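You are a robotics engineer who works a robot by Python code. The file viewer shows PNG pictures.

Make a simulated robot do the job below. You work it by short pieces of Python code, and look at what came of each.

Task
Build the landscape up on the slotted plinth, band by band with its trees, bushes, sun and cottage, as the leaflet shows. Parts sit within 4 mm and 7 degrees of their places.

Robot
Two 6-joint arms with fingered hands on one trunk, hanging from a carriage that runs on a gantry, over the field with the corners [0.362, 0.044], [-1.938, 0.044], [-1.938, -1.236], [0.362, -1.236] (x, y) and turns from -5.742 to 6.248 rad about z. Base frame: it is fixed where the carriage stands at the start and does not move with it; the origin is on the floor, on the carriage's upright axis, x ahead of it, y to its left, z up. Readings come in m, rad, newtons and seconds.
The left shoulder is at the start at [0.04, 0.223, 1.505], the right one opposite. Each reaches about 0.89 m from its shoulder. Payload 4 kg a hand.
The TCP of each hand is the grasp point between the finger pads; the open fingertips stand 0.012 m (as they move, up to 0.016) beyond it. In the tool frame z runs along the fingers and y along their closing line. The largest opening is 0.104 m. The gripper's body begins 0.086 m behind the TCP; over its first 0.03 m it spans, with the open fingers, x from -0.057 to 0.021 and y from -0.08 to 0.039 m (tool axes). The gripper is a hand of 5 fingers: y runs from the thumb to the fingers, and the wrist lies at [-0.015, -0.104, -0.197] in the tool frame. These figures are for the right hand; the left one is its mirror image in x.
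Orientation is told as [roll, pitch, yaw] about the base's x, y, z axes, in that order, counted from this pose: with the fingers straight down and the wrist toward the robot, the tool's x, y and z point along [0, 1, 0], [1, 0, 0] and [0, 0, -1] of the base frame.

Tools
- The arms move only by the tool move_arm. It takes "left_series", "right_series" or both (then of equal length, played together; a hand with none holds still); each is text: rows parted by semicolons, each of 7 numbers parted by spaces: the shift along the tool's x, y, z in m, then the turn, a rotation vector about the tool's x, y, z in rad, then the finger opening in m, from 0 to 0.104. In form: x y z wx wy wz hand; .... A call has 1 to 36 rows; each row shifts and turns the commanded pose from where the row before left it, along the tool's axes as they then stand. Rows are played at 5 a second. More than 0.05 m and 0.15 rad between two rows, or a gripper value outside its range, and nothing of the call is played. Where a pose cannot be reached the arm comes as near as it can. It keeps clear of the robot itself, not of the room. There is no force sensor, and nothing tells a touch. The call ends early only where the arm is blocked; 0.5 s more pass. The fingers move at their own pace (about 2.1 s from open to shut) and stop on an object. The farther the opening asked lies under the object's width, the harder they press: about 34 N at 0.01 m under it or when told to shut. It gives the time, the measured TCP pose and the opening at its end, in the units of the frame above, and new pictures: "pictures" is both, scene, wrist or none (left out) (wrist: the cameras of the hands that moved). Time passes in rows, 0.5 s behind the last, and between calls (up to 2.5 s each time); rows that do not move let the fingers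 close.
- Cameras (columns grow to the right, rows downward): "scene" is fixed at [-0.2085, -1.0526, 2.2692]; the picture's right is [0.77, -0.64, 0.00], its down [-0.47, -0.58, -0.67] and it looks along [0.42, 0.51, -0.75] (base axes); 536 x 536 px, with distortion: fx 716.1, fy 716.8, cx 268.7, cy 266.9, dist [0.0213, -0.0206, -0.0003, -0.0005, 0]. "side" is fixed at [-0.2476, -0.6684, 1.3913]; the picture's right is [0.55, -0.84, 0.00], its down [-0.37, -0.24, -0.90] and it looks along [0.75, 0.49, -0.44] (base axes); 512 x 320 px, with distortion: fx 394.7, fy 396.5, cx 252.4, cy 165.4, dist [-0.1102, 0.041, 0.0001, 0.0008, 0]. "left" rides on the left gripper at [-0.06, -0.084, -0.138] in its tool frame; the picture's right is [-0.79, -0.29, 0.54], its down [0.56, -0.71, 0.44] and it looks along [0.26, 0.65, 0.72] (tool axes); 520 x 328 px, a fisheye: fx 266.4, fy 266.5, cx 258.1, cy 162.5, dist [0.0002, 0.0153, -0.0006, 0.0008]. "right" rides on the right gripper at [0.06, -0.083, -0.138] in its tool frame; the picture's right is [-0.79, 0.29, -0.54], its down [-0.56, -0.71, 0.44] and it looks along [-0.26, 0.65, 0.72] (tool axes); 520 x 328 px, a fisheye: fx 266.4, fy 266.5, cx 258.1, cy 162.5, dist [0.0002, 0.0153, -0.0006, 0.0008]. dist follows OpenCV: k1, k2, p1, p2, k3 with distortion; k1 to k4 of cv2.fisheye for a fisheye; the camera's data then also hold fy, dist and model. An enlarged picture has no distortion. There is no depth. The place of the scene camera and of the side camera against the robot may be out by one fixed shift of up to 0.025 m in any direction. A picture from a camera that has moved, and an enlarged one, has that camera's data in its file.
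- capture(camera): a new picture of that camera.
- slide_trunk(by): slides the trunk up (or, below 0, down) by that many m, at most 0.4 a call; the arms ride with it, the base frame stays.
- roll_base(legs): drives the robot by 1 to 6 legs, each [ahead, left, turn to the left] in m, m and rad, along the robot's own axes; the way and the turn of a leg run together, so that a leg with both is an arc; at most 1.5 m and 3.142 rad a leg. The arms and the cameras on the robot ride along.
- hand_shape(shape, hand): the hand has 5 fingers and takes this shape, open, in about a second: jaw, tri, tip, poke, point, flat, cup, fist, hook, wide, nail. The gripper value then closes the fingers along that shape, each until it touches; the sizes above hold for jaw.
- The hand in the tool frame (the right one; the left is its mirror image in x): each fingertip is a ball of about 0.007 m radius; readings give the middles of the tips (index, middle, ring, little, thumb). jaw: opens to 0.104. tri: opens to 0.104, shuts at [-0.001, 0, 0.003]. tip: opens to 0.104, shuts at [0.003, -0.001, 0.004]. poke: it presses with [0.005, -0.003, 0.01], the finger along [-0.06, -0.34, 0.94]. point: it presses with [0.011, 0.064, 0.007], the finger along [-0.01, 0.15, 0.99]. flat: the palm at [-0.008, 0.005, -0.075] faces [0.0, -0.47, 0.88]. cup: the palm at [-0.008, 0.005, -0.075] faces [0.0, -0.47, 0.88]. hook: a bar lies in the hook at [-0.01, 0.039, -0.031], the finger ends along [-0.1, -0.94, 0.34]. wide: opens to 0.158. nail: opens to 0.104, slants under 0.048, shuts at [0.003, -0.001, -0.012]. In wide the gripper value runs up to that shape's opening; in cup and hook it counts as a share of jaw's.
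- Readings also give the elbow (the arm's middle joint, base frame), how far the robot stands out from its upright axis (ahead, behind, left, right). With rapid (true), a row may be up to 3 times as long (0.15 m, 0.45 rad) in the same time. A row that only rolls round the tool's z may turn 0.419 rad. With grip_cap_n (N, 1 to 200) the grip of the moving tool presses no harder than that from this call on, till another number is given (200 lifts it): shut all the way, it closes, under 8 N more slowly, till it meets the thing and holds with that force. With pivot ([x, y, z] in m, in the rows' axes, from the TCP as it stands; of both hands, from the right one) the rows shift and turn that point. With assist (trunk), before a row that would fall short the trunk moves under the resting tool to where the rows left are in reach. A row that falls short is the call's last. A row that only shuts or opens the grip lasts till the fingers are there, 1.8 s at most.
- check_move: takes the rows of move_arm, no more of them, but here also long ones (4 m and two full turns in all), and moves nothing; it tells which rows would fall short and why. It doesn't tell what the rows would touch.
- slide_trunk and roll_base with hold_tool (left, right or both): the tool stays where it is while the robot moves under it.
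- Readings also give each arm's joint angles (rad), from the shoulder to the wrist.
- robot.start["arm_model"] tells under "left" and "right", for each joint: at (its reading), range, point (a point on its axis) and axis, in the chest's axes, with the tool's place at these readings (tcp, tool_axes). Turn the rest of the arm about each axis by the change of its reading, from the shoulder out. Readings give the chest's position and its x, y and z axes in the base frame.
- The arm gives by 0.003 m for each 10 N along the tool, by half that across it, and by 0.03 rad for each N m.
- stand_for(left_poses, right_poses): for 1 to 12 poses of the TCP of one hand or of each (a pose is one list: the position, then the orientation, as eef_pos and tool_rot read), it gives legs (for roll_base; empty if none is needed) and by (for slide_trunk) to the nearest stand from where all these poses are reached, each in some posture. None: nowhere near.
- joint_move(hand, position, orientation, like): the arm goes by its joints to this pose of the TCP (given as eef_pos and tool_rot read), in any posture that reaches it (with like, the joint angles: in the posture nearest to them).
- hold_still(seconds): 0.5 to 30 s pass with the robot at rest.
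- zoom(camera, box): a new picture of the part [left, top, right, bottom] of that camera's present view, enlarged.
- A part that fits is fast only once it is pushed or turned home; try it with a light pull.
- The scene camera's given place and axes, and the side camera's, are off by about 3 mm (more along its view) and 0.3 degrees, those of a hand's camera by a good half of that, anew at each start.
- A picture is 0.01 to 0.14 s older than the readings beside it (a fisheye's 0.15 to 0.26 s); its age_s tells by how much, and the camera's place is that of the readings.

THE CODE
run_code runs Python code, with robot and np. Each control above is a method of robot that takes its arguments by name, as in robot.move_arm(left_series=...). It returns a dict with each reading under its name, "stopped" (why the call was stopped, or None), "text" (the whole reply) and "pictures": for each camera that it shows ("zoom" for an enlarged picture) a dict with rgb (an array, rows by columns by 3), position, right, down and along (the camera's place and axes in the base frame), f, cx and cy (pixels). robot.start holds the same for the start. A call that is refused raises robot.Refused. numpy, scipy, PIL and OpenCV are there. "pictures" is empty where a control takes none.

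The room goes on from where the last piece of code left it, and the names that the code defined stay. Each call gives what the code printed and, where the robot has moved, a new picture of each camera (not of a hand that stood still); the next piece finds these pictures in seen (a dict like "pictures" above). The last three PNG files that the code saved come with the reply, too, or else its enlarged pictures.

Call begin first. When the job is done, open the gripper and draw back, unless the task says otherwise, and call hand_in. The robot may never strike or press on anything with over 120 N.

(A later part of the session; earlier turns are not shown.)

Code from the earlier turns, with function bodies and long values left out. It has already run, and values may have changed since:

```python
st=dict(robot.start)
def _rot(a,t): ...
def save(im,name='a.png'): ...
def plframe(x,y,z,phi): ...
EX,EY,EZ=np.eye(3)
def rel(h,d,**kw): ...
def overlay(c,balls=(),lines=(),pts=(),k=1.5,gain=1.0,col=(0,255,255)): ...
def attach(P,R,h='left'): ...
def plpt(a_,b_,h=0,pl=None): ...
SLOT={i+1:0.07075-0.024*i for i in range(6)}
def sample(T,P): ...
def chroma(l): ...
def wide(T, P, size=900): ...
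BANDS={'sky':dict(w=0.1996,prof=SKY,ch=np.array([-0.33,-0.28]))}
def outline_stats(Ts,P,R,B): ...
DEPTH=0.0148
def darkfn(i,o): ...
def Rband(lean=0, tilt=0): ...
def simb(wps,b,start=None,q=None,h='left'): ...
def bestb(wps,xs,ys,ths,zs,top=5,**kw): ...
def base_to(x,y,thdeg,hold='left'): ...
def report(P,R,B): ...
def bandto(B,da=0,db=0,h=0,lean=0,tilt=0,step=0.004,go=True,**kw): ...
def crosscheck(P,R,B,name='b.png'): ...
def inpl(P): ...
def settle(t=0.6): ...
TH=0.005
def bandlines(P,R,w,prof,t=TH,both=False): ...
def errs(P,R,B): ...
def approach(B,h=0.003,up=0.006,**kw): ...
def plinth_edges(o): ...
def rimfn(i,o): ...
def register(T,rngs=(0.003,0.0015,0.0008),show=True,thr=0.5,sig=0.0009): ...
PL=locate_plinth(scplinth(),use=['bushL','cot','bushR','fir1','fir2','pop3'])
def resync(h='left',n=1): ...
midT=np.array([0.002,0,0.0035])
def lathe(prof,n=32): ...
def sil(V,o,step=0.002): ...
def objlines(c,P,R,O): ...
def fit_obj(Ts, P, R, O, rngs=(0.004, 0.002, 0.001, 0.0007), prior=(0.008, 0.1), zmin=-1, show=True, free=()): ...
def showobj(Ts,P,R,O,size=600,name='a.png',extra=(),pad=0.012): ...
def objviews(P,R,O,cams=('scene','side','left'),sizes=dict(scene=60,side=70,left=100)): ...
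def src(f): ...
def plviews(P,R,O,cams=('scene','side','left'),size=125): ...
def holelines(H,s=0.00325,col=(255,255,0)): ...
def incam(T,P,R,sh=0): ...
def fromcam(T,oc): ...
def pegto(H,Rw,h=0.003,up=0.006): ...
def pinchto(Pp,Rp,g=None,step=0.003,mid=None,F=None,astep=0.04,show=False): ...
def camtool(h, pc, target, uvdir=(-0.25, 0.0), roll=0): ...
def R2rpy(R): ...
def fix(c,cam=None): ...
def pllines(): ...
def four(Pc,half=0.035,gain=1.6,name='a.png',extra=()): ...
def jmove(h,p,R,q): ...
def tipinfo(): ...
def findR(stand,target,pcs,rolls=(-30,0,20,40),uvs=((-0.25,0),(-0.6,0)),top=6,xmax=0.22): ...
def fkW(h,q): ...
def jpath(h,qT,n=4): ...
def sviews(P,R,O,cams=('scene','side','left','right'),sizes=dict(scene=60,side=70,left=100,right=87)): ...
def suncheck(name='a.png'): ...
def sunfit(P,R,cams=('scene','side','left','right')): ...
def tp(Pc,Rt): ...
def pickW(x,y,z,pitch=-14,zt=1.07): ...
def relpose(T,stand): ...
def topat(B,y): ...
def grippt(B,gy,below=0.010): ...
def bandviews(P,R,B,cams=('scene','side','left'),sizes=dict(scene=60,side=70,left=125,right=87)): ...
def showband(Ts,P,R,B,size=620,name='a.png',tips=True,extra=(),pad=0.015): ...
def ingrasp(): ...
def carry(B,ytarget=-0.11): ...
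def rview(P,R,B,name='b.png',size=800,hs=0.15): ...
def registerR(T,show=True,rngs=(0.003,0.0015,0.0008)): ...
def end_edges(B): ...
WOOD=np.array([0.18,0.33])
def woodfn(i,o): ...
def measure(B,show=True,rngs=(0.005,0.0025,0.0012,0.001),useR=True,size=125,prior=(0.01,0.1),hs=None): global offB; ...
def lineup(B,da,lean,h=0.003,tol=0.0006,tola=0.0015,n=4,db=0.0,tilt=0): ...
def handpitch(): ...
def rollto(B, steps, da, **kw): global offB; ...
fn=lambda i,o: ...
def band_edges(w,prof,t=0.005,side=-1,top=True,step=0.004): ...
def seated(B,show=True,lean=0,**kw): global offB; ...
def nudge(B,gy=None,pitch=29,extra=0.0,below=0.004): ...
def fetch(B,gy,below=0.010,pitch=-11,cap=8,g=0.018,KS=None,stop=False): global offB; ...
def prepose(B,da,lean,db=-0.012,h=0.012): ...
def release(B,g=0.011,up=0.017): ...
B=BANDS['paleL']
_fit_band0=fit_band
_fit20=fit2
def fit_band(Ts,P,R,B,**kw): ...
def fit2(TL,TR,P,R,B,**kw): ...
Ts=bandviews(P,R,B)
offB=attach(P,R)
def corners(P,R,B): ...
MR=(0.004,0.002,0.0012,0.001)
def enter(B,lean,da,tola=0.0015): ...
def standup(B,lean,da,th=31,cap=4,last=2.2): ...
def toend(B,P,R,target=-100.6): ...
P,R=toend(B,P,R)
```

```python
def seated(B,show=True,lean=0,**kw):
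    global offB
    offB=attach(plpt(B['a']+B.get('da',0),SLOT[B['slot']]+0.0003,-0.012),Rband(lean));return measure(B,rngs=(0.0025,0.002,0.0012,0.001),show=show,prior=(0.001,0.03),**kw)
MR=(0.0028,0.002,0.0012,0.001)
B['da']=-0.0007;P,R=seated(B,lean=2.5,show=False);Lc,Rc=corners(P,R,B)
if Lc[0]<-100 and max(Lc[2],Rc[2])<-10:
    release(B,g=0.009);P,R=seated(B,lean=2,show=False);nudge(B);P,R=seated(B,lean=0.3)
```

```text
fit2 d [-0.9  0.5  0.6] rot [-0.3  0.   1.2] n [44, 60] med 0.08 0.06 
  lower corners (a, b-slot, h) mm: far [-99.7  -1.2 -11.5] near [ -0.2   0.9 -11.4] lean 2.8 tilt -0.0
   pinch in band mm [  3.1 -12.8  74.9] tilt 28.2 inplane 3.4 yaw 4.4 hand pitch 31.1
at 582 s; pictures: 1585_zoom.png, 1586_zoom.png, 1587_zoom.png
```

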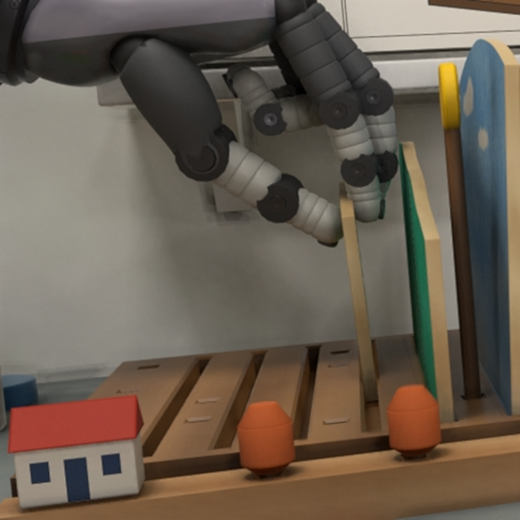

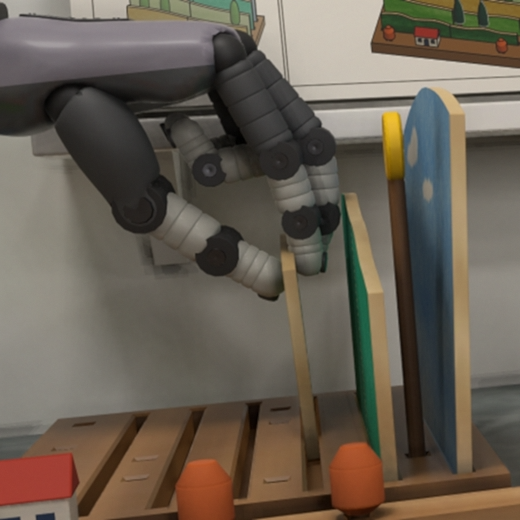

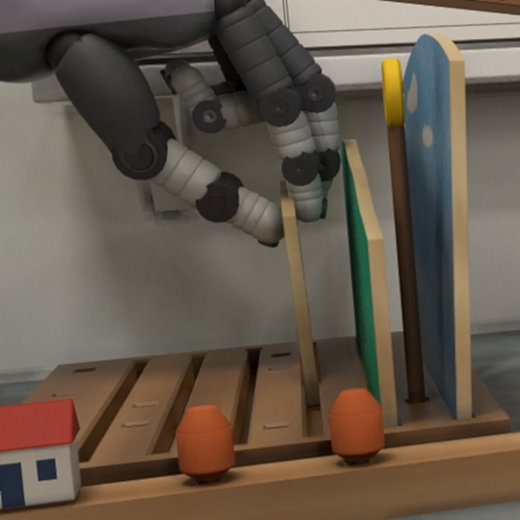

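```python
INSLOT=(np.array([0.003,0.0002,0.002]),np.array([0.04,0.02,0.0005]))
def seated(B,show=True,lean=0,**kw):
    global offB
    offB=attach(plpt(B['a']+B.get('da',0),SLOT[B['slot']]+0.0002+0.00007*lean,-0.012),Rband(lean));return measure(B,rngs=(0.0025,0.002,0.0012,0.001),show=show,prior=INSLOT,**kw)
P,R=seated(B,lean=2.7,show=False);O_,A_,B_=plframe(*PL);rel('left',-A_*0.0012,step=0.001,show=False);settle();P,R=seated(B,lean=2.7,show=False)
release(B,g=0.009);P,R=seated(B,lean=2,show=False);nudge(B);P,R=seated(B,lean=0.3)
```

```text
fit2 d [-0.4 -0.2  0.2] rot [0.2 0.9 0. ] n [42, 60] med 0.13 0.08 
  lower corners (a, b-slot, h) mm: far [-100.3    0.6  -12.6] near [ -0.8   0.6 -11. ] lean 2.5 tilt -0.9
   pinch in band mm [  2.3 -14.6  75.1] tilt 28.4 inplane 4.4 yaw 3.2 hand pitch 31.1
fit2 d [-0.4 -0.2  0.6] rot [0.8 1.3 0. ] n [41, 60] med 0.14 0.08 
  lower corners (a, b-slot, h) mm: far [-100.2    0.6  -12.6] near [ -0.7   0.7 -10.3] lean 1.9 tilt -1.3
   pinch in band mm [  1.4 -13.8  74.7] tilt 28.9 inplane 4.8 yaw 3.2 hand pitch 31.1
fit2 d [-0.3 -0.1 -0.5] rot [2.  0.3 0. ] n [42, 60] med 0.15 0.05 
  lower corners (a, b-slot, h) mm: far [-100.3    0.4  -12.8] near [ -0.8   0.5 -12.2] lean 0.0 tilt -0.4
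   pinch in band mm [-31.6 -12.1 127.5] tilt 31.0 inplane 4.0 yaw 3.0 hand pitch 31.1
fit2 d [-1.4 -0.2 -0.9] rot [ 0.3 -0.4  0. ] n [25, 60] med 0.07 0.04 
  lower corners (a, b-slot, h) mm: far [-99.2   0.4 -12.6] near [  0.3   0.5 -13.2] lean -0.1 tilt 0.3
   pinch in band mm [-39.6 -12.6 120.5] tilt 29.1 inplane -0.3 yaw 0.0 hand pitch 28.8
at 595 s; pictures: scene, left, side, a.png
```

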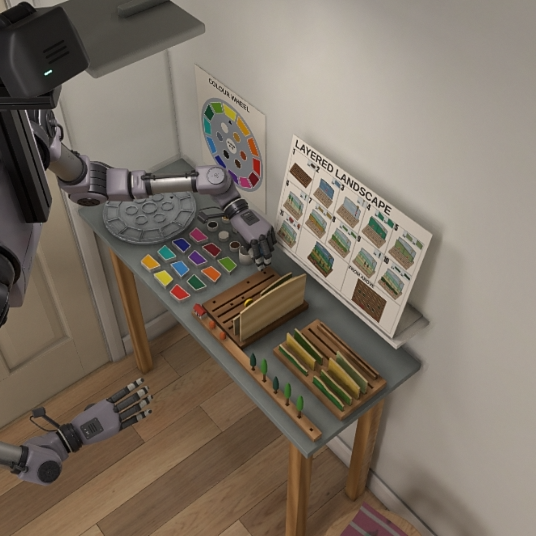

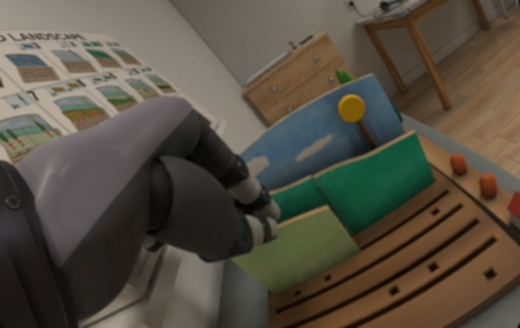

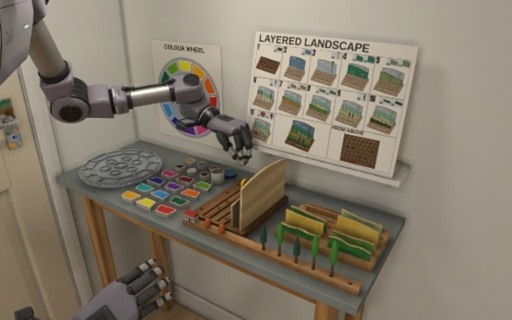

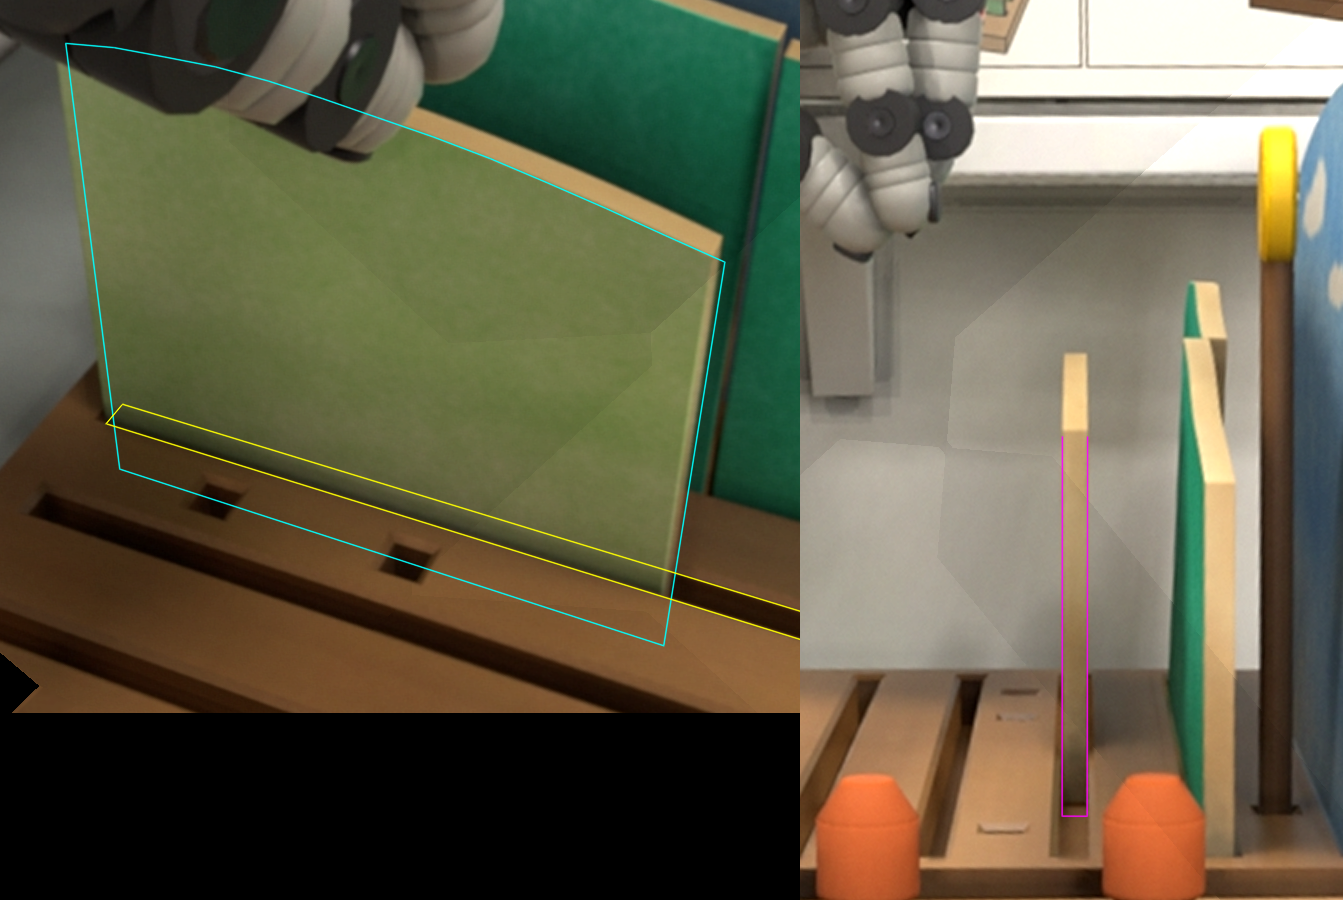

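```python
B=BANDS['paleR'];P,R=fetch(B,0.003)
```

```text
0.87 [0.087 0.531 0.    0.13 ] (-0.18, np.float64(-0.3464), -47, 1.41)
base [ -0.181  -0.041 -46.896   1.411] left [0.485, -0.1311, 1.0019] [0.0, -0.21, -1.606]
base [ -0.176  -0.347 -46.977   1.411] left [0.4886, -0.4374, 1.0028] [0.0, -0.21, -1.606]
err over band [-1.8 -2.1 -1.2]
band fit d [-0.5 -0.2 -0.8] rot [-1.   4.  -0.6] n [56, 63, 60] of 81 inl 129 med 0.22
pinch in band mm [-0.   2.  56.1] tilt 10.3 inplane 1.1 yaw -0.5 [[-0.0055, 0.0087, 0.0045], [0.0097, 0.0086, 0.0042], [0.0274, -0.0054, -0.0658], [0.0425, -0.0077, -0.0708], [-0.0008, -0.0064, 0.0024]]
at 616 s; pictures: scene, right, left, side, a.png
```

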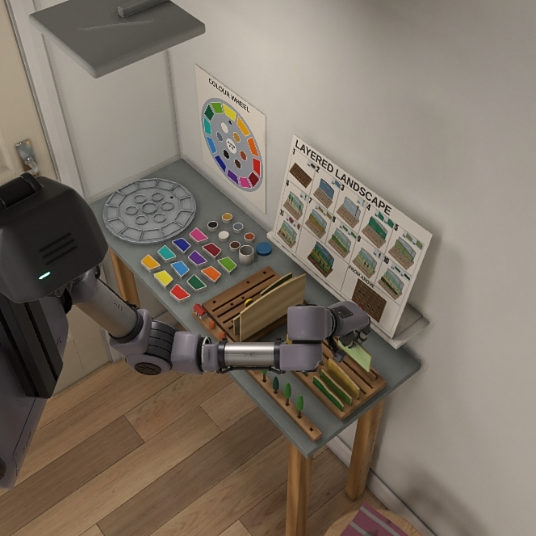

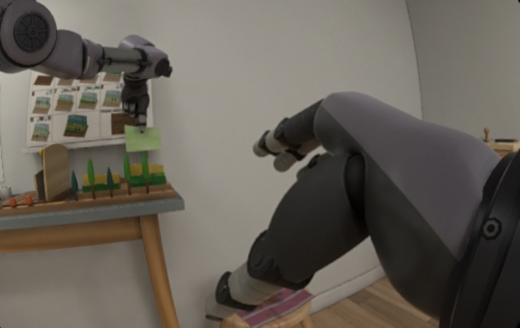

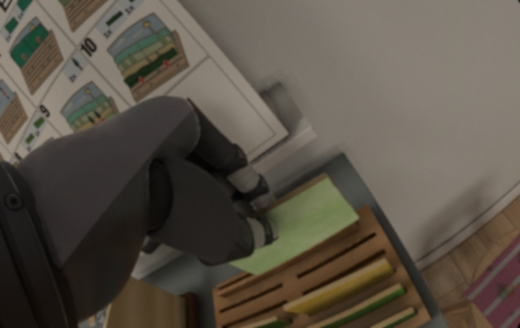

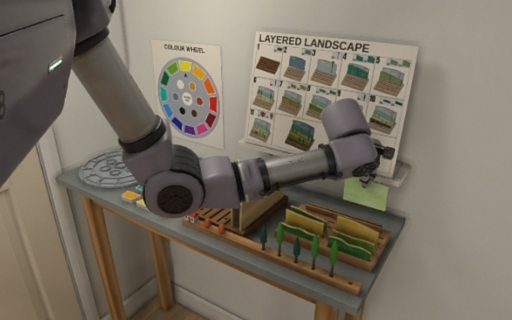

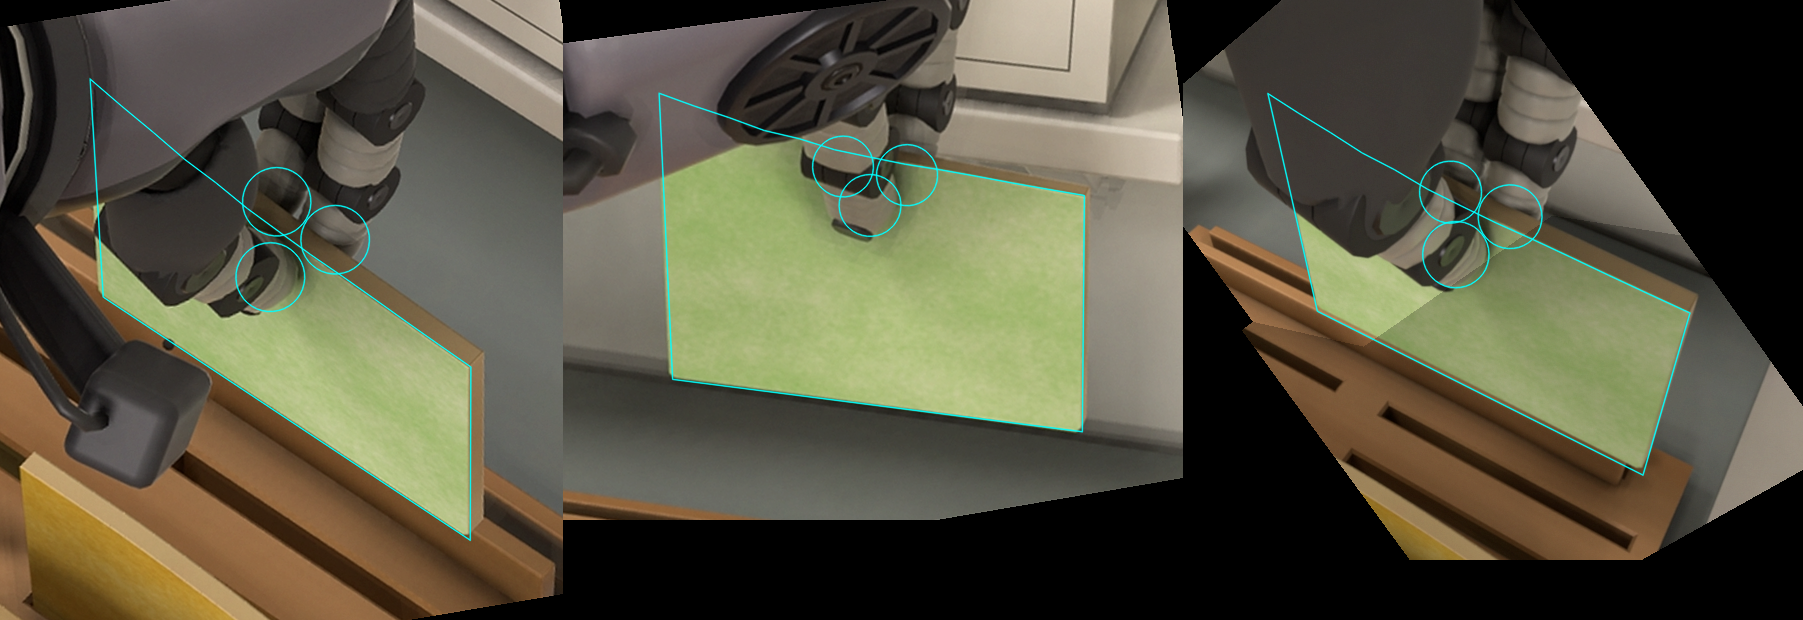

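```python
def settilt(tdeg):
    global offB
    t0=np.degrees(np.arcsin(offB[1][1,2]));cb=offB[1].T@(midT-offB[0]);cb[0]=0;ct=offB[0]+offB[1]@cb
    for sg in(1,-1):
        Rn=offB[1]@_rot(np.array([0,1.,0]),sg*np.radians(tdeg-t0))
        if abs(np.degrees(np.arcsin(Rn[1,2]))-tdeg)<0.3: offB=(ct-Rn@cb,Rn);return
carry(B);settilt(7);P,R=prepose(B,0.005,9.5)
```

```text
left at [ 0.4679 -0.4279  1.0324] meas-cmd [-0.1  0.1  2.1] [-0.03  0.   -0.19] open 0.0009
base [ -0.174  -0.032 -47.298   1.413] left [0.4703, -0.1162, 1.032] [0.002, -0.177, -1.611]
base [ -0.032  -0.04  -37.99    1.412] left [0.4697, -0.1159, 0.9917] [0.002, -0.178, -1.607]
fit2 d [-1.   2.1  2.9] rot [-1.7  0.6  1.8] n [54, 23] med 0.05 0.19 
  lower corners (a, b-slot, h) mm: far [  6.6 -15.6  14.3] near [106.  -12.5  15.4] lean 11.2 tilt -0.6
   pinch in band mm [ 3.2  2.8 52.9] tilt 5.3 inplane 1.4 yaw 1.4 hand pitch 16.4
at 631 s; pictures: scene, right, left, side, a.png
```

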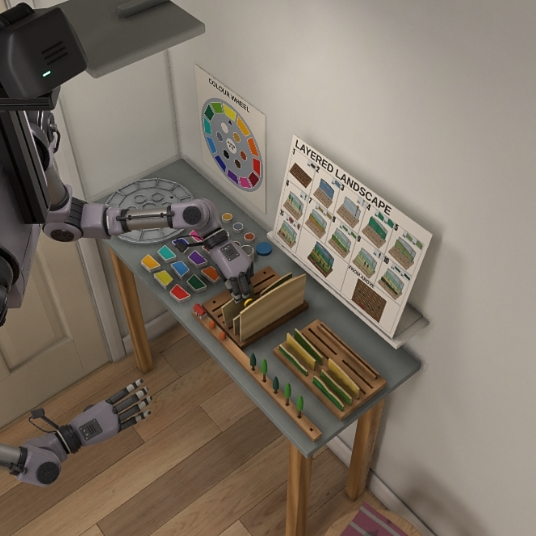

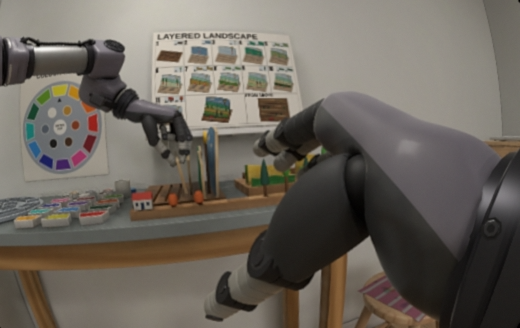

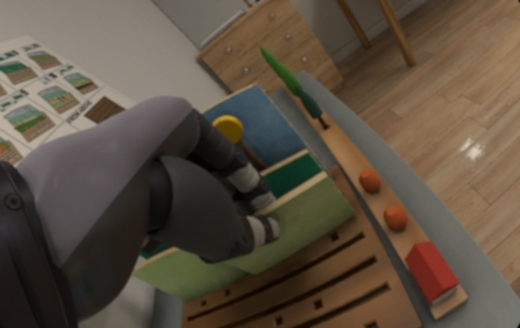

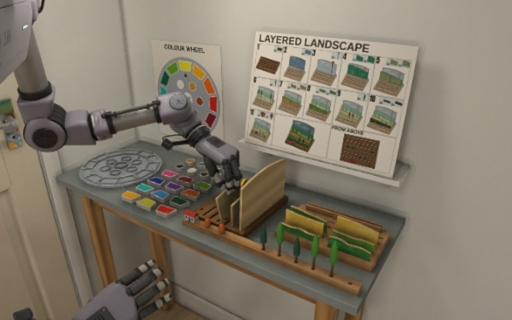

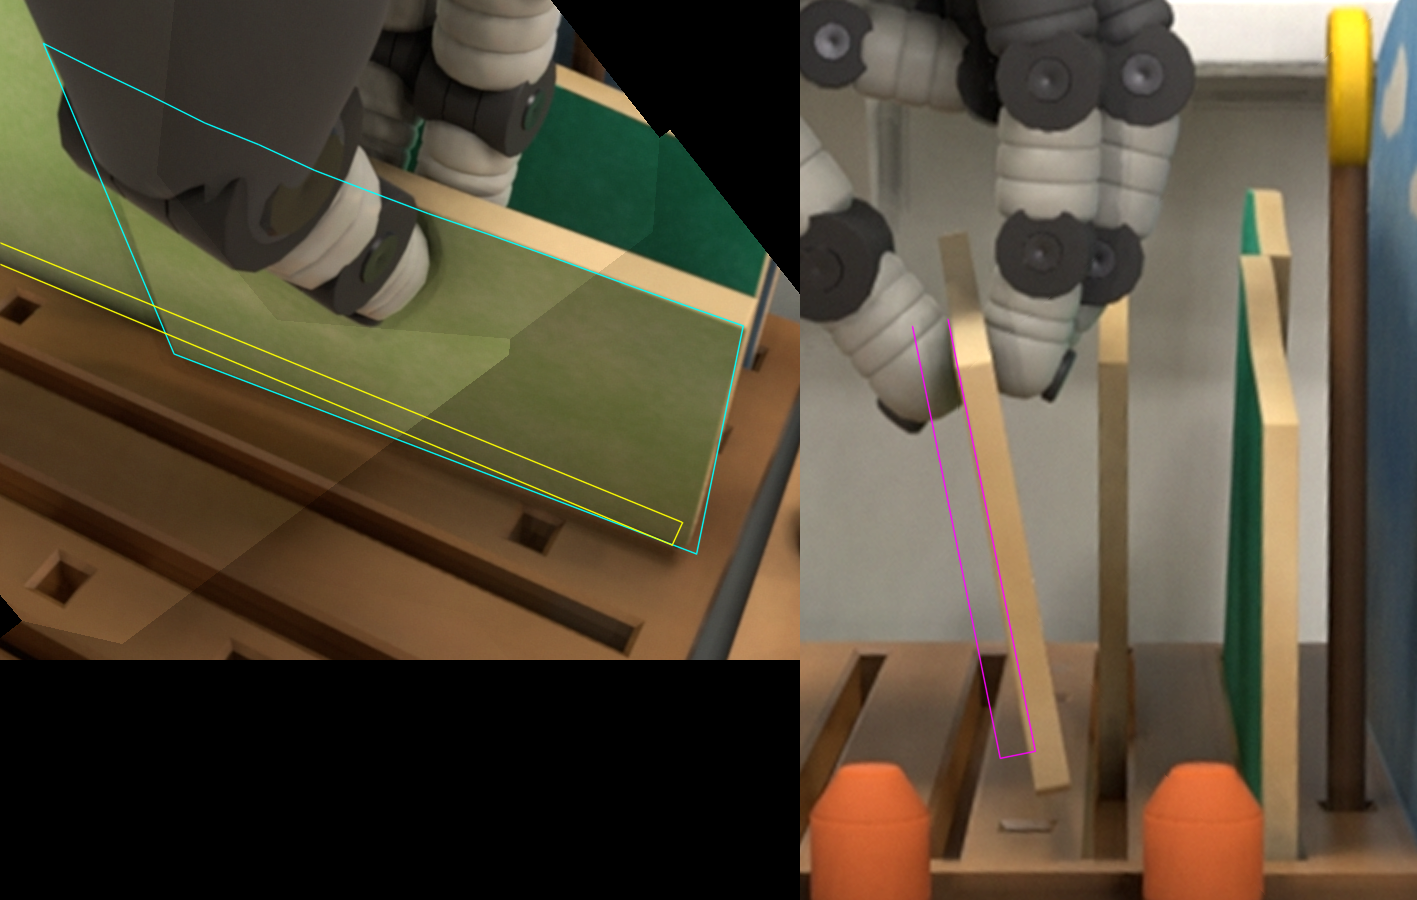

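```python
def strip(TR,P,R,B,rb=0.008,rl=4.0,show=False):
    Ht=topat(B,-1);zs=np.arange(0.001,Ht-0.002,0.0015);zs=zs[(P[2]+zs)>PL[2]+0.001];ss=np.arange(-64,65)*0.00025
    G=P+np.stack(np.broadcast_arrays(ss[None,:],-B['w']/2,zs[:,None]),-1)@R.T;C=sample(TR,G);w=3
    cs=np.concatenate([np.zeros((len(zs),1,3)),np.nancumsum(C,1)],1);j=np.arange(w,len(ss)-w);lf=(cs[:,j]-cs[:,j-w])/w;rt=(cs[:,j+w+1]-cs[:,j+1])/w
    L=np.minimum(np.nan_to_num(woodfn(rt,lf)),0.3);Rr=np.minimum(np.nan_to_num(woodfn(lf,rt)),0.3);sj=ss[j];best_=(-1,0,0);zm=zs.mean()
    inw=np.clip((0.22-np.linalg.norm(chroma(C[:,j])-WOOD,axis=-1))/0.1,0,1);inw=np.nan_to_num(inw);ii=np.arange(len(zs))
    for dl in np.radians(np.arange(-rl,rl+0.01,0.4)):
        for db in np.arange(-rb,rb+1e-6,0.00025):
            c_=db+dl*(zs-zm);f=lambda A,o:A[ii,np.clip(np.round((c_+o-sj[0])/0.00025).astype(int),0,len(sj)-1)]
            a_,b_=f(L,-TH/2).mean(),f(Rr,TH/2).mean();s=(np.sqrt(a_*b_)+0.25*(a_+b_))*(0.3+f(inw,0).mean())*(1-0.3*(db/rb)**2)
            if s>best_[0]: best_=(s,db,dl)
    s,db,dl=best_;c=P+R@[0,0,zm];Rn=R@_rot(np.array([0,1.,0]),dl)
    if show: print('  strip score %.2f db %.1f dlean %.1f'%(s,db*1000,-np.degrees(dl)))
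    return c+R[:,0]*db-Rn@[0,0,zm],Rn,s
_fit21=_fit20
def fit2(TL,TR,P,R,B,rngs=(0.004,0.002,0.0012,0.001),prior=(0.01,0.1),**kw):
    kw.setdefault('tol',B.get('tol',0.28))
    if TR is not None and prior is not INSLOT:
        P,R,s=strip(TR,P,R,B,rb=max(0.004,rngs[0]*1.3),show=s_show);rngs=tuple(min(r,0.0035) for r in rngs);prior=(np.array([0.004,0.002,0.003]),np.array([0.02,0.04,0.03]))
    return _fit21(TL,TR,P,R,B,rngs=rngs,prior=prior,**kw)
s_show=True
offB=attach(P+[0,-0.003,-0.003],R);P,R=measure(B,rngs=(0.006,0.003,0.002,0.0012,0.001))
```

```text
strip score 0.40 db 2.0 dlean -0.8
fit2 d [ 2.1  0.9 -2. ] rot [ 0.3 -1.8  1.7] n [55, 62] med 0.05 0.07 
  lower corners (a, b-slot, h) mm: far [  4.4 -13.5  11.2] near [103.7  -7.5   9.2] lean 10.0 tilt 1.2
   pinch in band mm [-0.5  2.7 58.1] tilt 6.5 inplane -0.7 yaw 2.7 hand pitch 16.4
at 631 s; pictures: a.png
```

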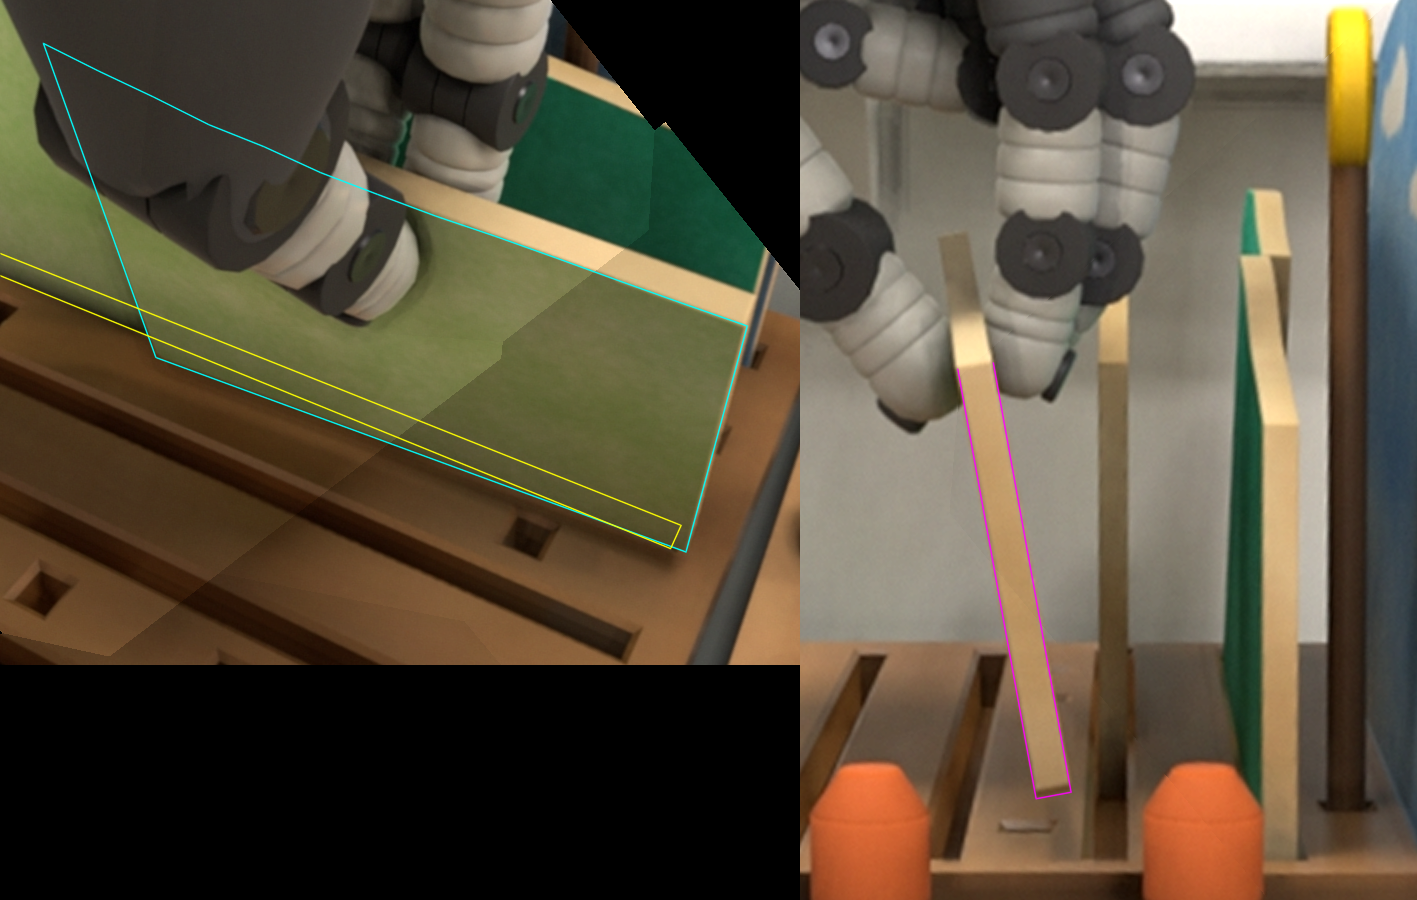

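```python
_end_edges0=end_edges
from scipy.interpolate import CubicSpline
def end_edges(B):
    X,D,N=_end_edges0(B);X,D,N=list(X),list(D),list(N);w=B['w'];cs=CubicSpline(np.linspace(-w/2,w/2,len(B['prof'])),DEPTH+np.array(B['prof'][::-1])/1000)
    o=B.get('camR')
    if o is not None:
        ys=np.arange(-w/2,w/2,0.001);el=(cs(ys)-o[2])/(ys-o[1]);last=el[0]+0.0015
        for y,e in zip(ys,el):
            if e>last and cs(y,1)-e>0.05 and y<w/2-0.003:
                last=e+0.0007/0.55;d=np.array([0,1,cs(y,1)]);d/=np.linalg.norm(d)
                for sx in(-1,1): X.append((sx*TH/2,y,cs(y)));D.append(d);N.append((sx,0,0))
    return np.array(X,float),np.array(D,float),np.array(N,float)
_fit22=fit2
def fit2(TL,TR,P,R,B,**kw):
    B['camR']=None if TR is None else R.T@(TR[0]['position']-P)
    return _fit22(TL,TR,P,R,B,**kw)
P,R=measure(B,rngs=(0.004,0.003,0.002,0.0012,0.001));P,R=measure(B,rngs=(0.003,0.002,0.0012,0.001))
GR=np.array([plpt(0.05,0.02+d_,h_) for d_ in(-0.04,0.03) for h_ in(0,0.09)]);W=wide(B['TR'],GR,900);save(overlay(W,lines=[(l,(255,0,255)) for l in bandlines(P,R,B['w'],B['prof'],both=True)],pts=B['last'][1],k=1,gain=1.4),'b.png')
```

```text
strip score 0.40 db 0.1 dlean 0.0
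fit2 d [-0.   0.1  0.1] rot [ 0.  0. -0.] n [55, 91] med 0.05 0.08 
  lower corners (a, b-slot, h) mm: far [  4.4 -13.5  11.3] near [103.7  -7.6   9.3] lean 10.0 tilt 1.1
   pinch in band mm [-0.5  2.7 58. ] tilt 6.5 inplane -0.6 yaw 2.7 hand pitch 16.4
  strip score 0.40 db 0.0 dlean 0.0
fit2 d [-0. -0. -0.] rot [ 0.  0. -0.] n [54, 92] med 0.06 0.08 
  lower corners (a, b-slot, h) mm: far [  4.4 -13.5  11.2] near [103.7  -7.6   9.3] lean 10.0 tilt 1.1
   pinch in band mm [-0.5  2.7 58. ] tilt 6.5 inplane -0.6 yaw 2.7 hand pitch 16.4
at 631 s; pictures: a.png, b.png
```

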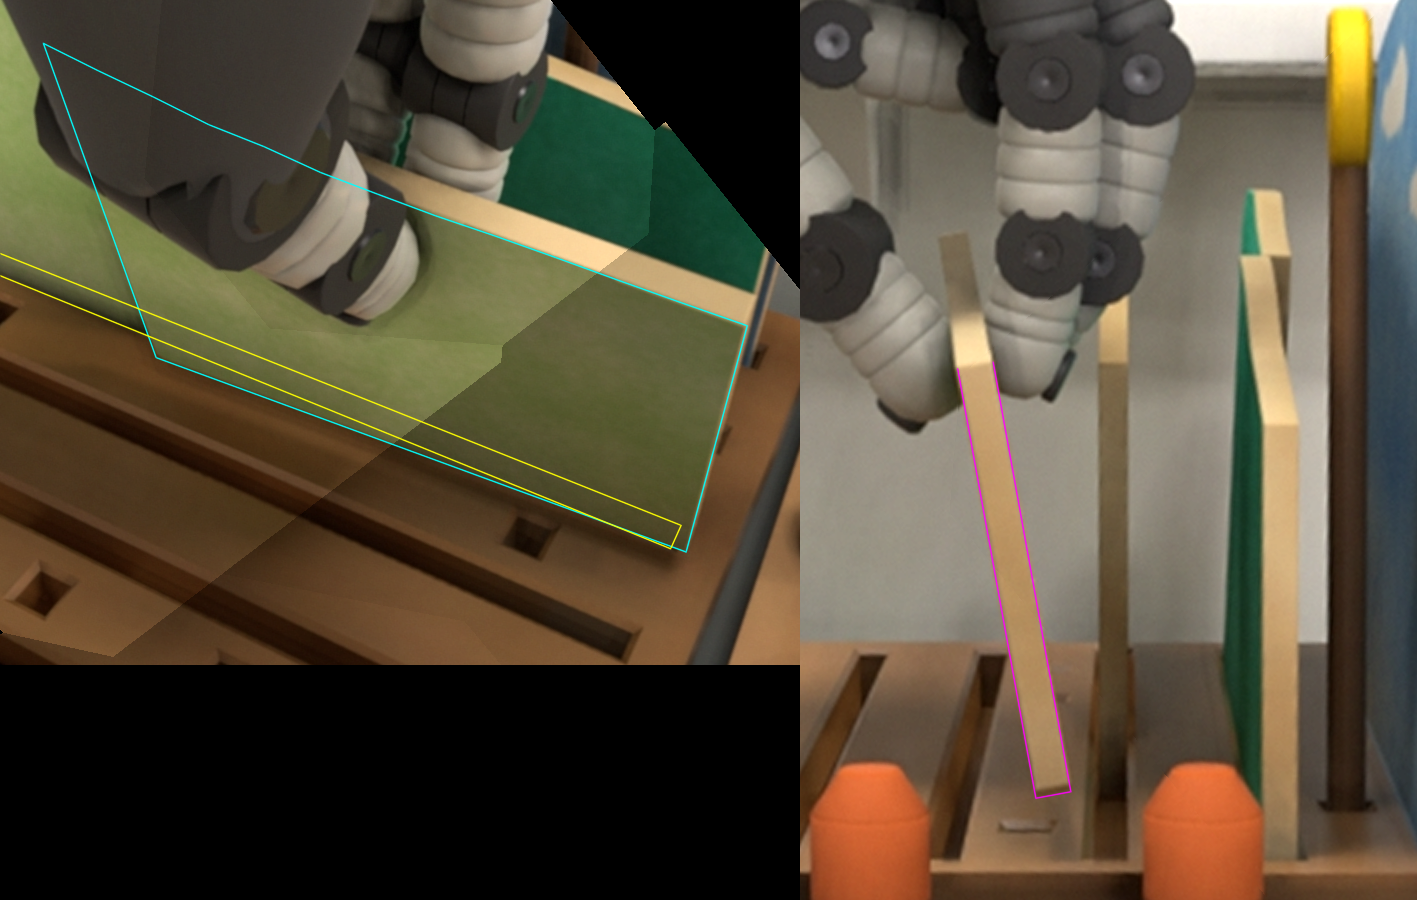

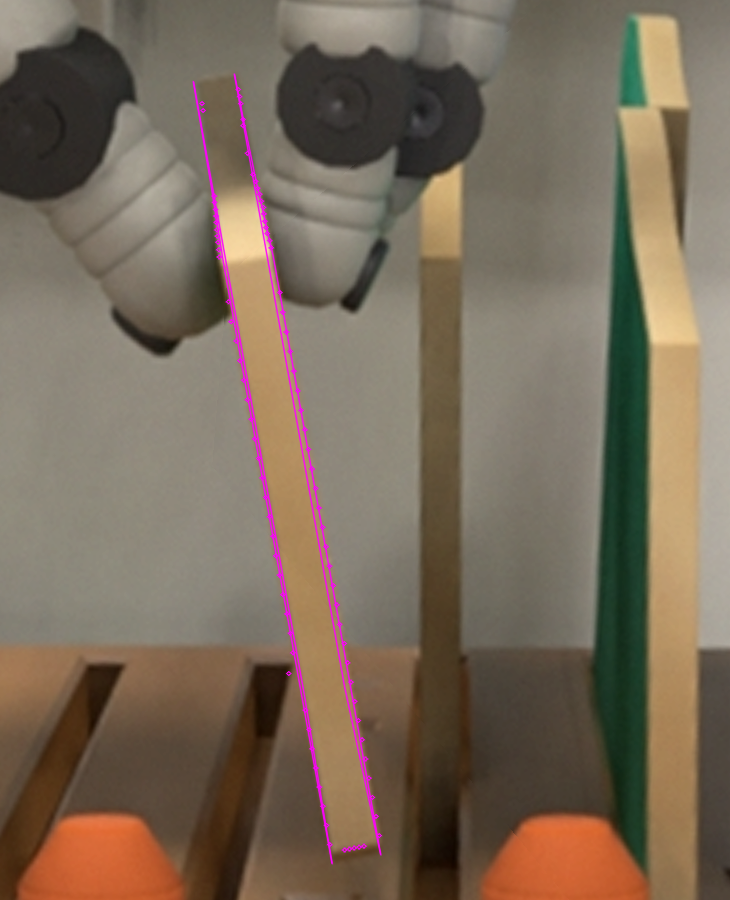

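```python
s_show=False
P,R=enter(B,10,-0.0004,tola=0.0007);P,R=standup(B,10,0.0,th=32)
```

```text
fit2 d [-1.2  0.2 -0.1] rot [-0.1  0.1  0.3] n [58, 82] med 0.06 0.13 
  lower corners (a, b-slot, h) mm: far [ 3.3 -0.6  3.8] near [102.8  -0.1   4. ] lean 10.1 tilt -0.1
   pinch in band mm [-0.   3.8 58. ] tilt 6.4 inplane -0.6 yaw 3.0 hand pitch 16.6
fit2 d [-0.7 -0.5  0.1] rot [ 0.4  0.7 -1.2] n [53, 87] med 0.08 0.14 
  lower corners (a, b-slot, h) mm: far [ 0.7 -0.5  2. ] near [100.2  -2.6   3.3] lean 8.8 tilt -0.8
   pinch in band mm [ 0.3  3.6 58.2] tilt 7.5 inplane 0.4 yaw 1.9 hand pitch 16.2
fit2 d [-0.2  0.4  0.7] rot [ 0.5 -0.7  0.1] n [56, 78] med 0.07 0.14 
  lower corners (a, b-slot, h) mm: far [0.3 0.8 4.5] near [99.8  0.9  3.4] lean 10.3 tilt 0.7
   pinch in band mm [-0.4  4.5 57.3] tilt 7.2 inplane -0.2 yaw 1.9 hand pitch 17.6
fit2 d [ 0.3  0.6 -0.4] rot [-0.   0.3  0.6] n [54, 88] med 0.06 0.13 
  lower corners (a, b-slot, h) mm: far [-0.3 -1.   2.4] near [99.2 -0.1  2.9] lean 10.0 tilt -0.3
   pinch in band mm [ 0.3  4.  57.6] tilt 7.1 inplane -0.1 yaw 2.5 hand pitch 17.3
fit2 d [0.2 0.6 0.6] rot [ 0.3 -0.4  0.5] n [53, 81] med 0.06 0.13 
  lower corners (a, b-slot, h) mm: far [-0.2 -0.6  4.1] near [99.3  0.3  3.4] lean 10.1 tilt 0.4
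   pinch in band mm [ 0.4  4.2 56.8] tilt 7.1 inplane -0.6 yaw 2.9 hand pitch 17.4
fit2 d [ 0.6 -0.1  0.2] rot [-0.  -0.3 -0. ] n [27, 90] med 0.14 0.11 
  lower corners (a, b-slot, h) mm: far [-0.6  0.3 -2.9] near [98.9  0.4 -3.7] lean 9.7 tilt 0.5
   pinch in band mm [ 0.1  3.9 56.7] tilt 7.1 inplane -0.8 yaw 2.8 hand pitch 16.8
fit2 d [0.6 0.9 0.7] rot [ 0.2 -1.1  1.1] n [27, 75] med 0.06 0.12 
  lower corners (a, b-slot, h) mm: far [-0.1 -1.3 -5.1] near [99.4  0.5 -7. ] lean 5.9 tilt 1.1
   pinch in band mm [ 1.1  4.5 55.8] tilt 21.6 inplane -1.3 yaw 3.9 hand pitch 27.4
fit2 d [ 1.  -0.1 -0.1] rot [-0.  -0.3 -0.1] n [26, 66] med 0.09 0.12 
  lower corners (a, b-slot, h) mm: far [ -0.6   0.9 -11.6] near [ 98.9   0.8 -12.1] lean 2.6 tilt 0.3
   pinch in band mm [ 0.6  3.7 56.1] tilt 29.4 inplane -1.1 yaw 3.9 hand pitch 31.9
at 647 s; pictures: scene, left, side, a.png
```

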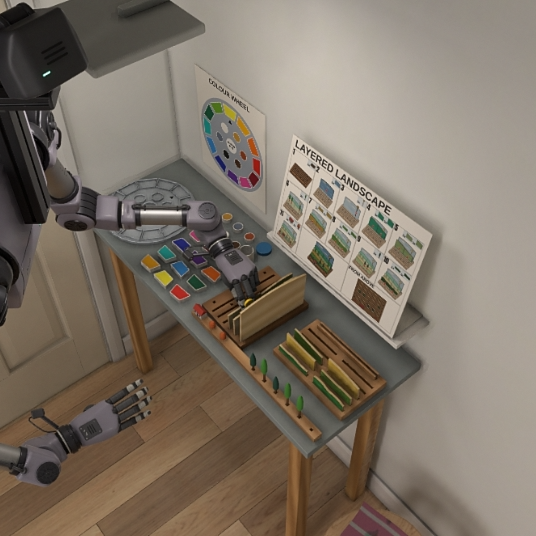

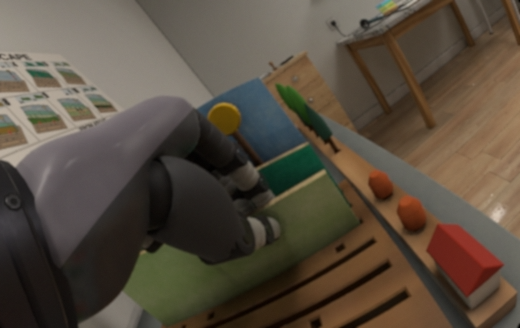

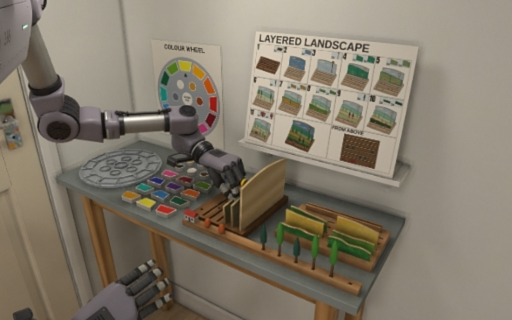

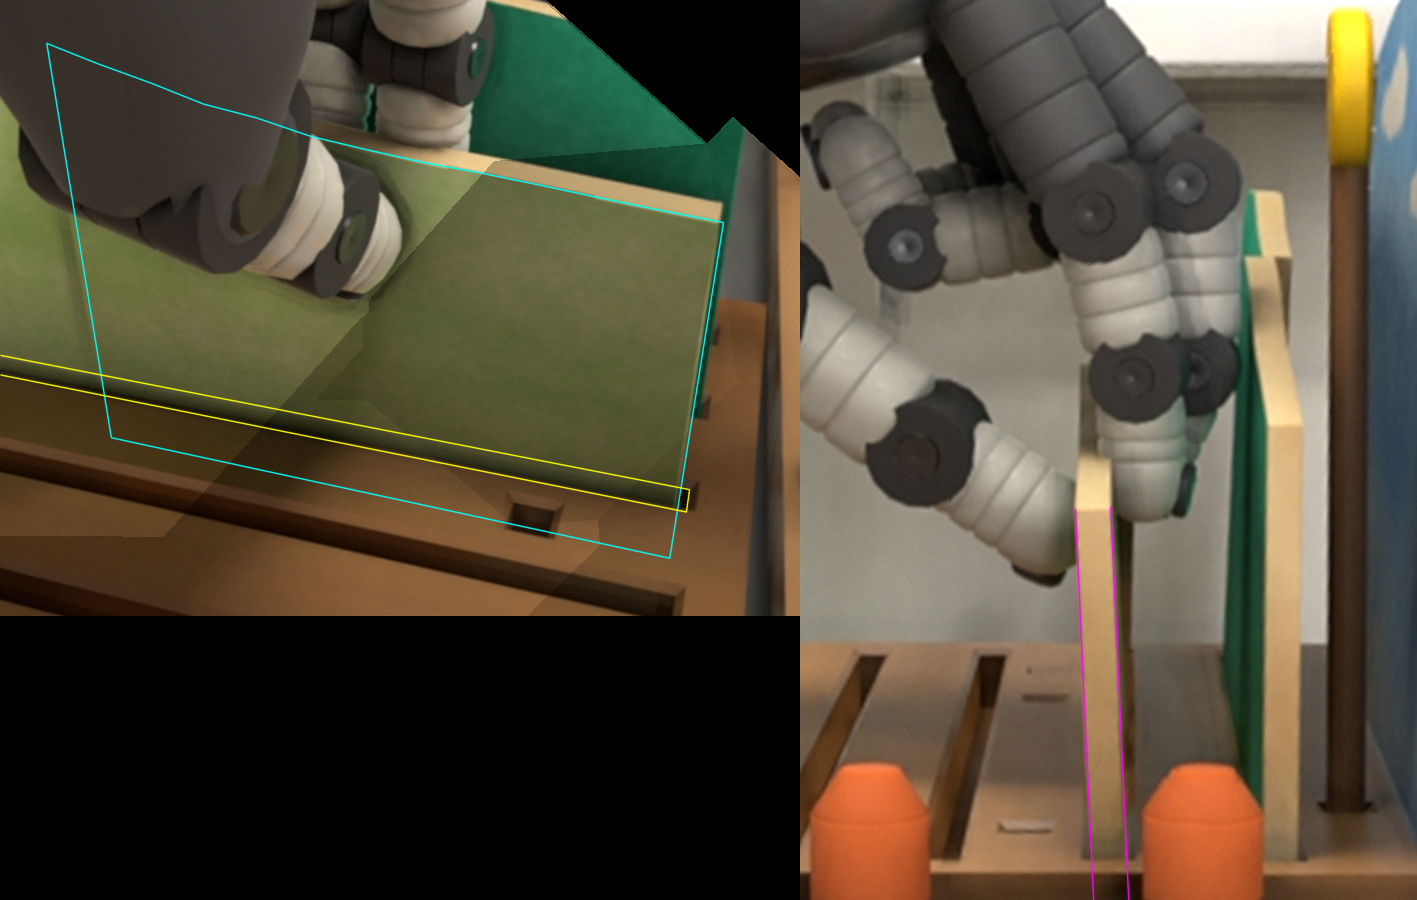

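```python
def leanof(R): O_,A_,B_=plframe(*PL);return np.degrees(np.arcsin(-R[:,2]@B_))
def finish(B,g=0.009,gy=None,pitch=29):
    release(B,g=g);P,R=seated(B,lean=1.5)
    if leanof(R)>1.0: nudge(B,gy=gy,pitch=pitch);P,R=seated(B,lean=0.3)
    return P,R
P,R=finish(B)
```

```text
fit2 d [ 0.9 -0.3 -0.3] rot [-0.8 -0.1  0. ] n [28, 98] med 0.08 0.1 
  lower corners (a, b-slot, h) mm: far [ -0.5   0.5 -12.2] near [ 99.    0.5 -12.4] lean 2.3 tilt 0.1
   pinch in band mm [-27.6   3.6 107.9] tilt 29.7 inplane -0.8 yaw 4.0 hand pitch 32.0
fit2 d [ 0.7 -0.1 -0.1] rot [ 0.5 -0.5  0. ] n [27, 97] med 0.09 0.07 
  lower corners (a, b-slot, h) mm: far [ -0.2   0.3 -11.7] near [ 99.2   0.3 -12.5] lean -0.2 tilt 0.5
   pinch in band mm [-39.5   3.1  99.8] tilt 29.2 inplane -0.5 yaw 0.0 hand pitch 29.0
at 658 s; pictures: scene, left, side, a.png
```

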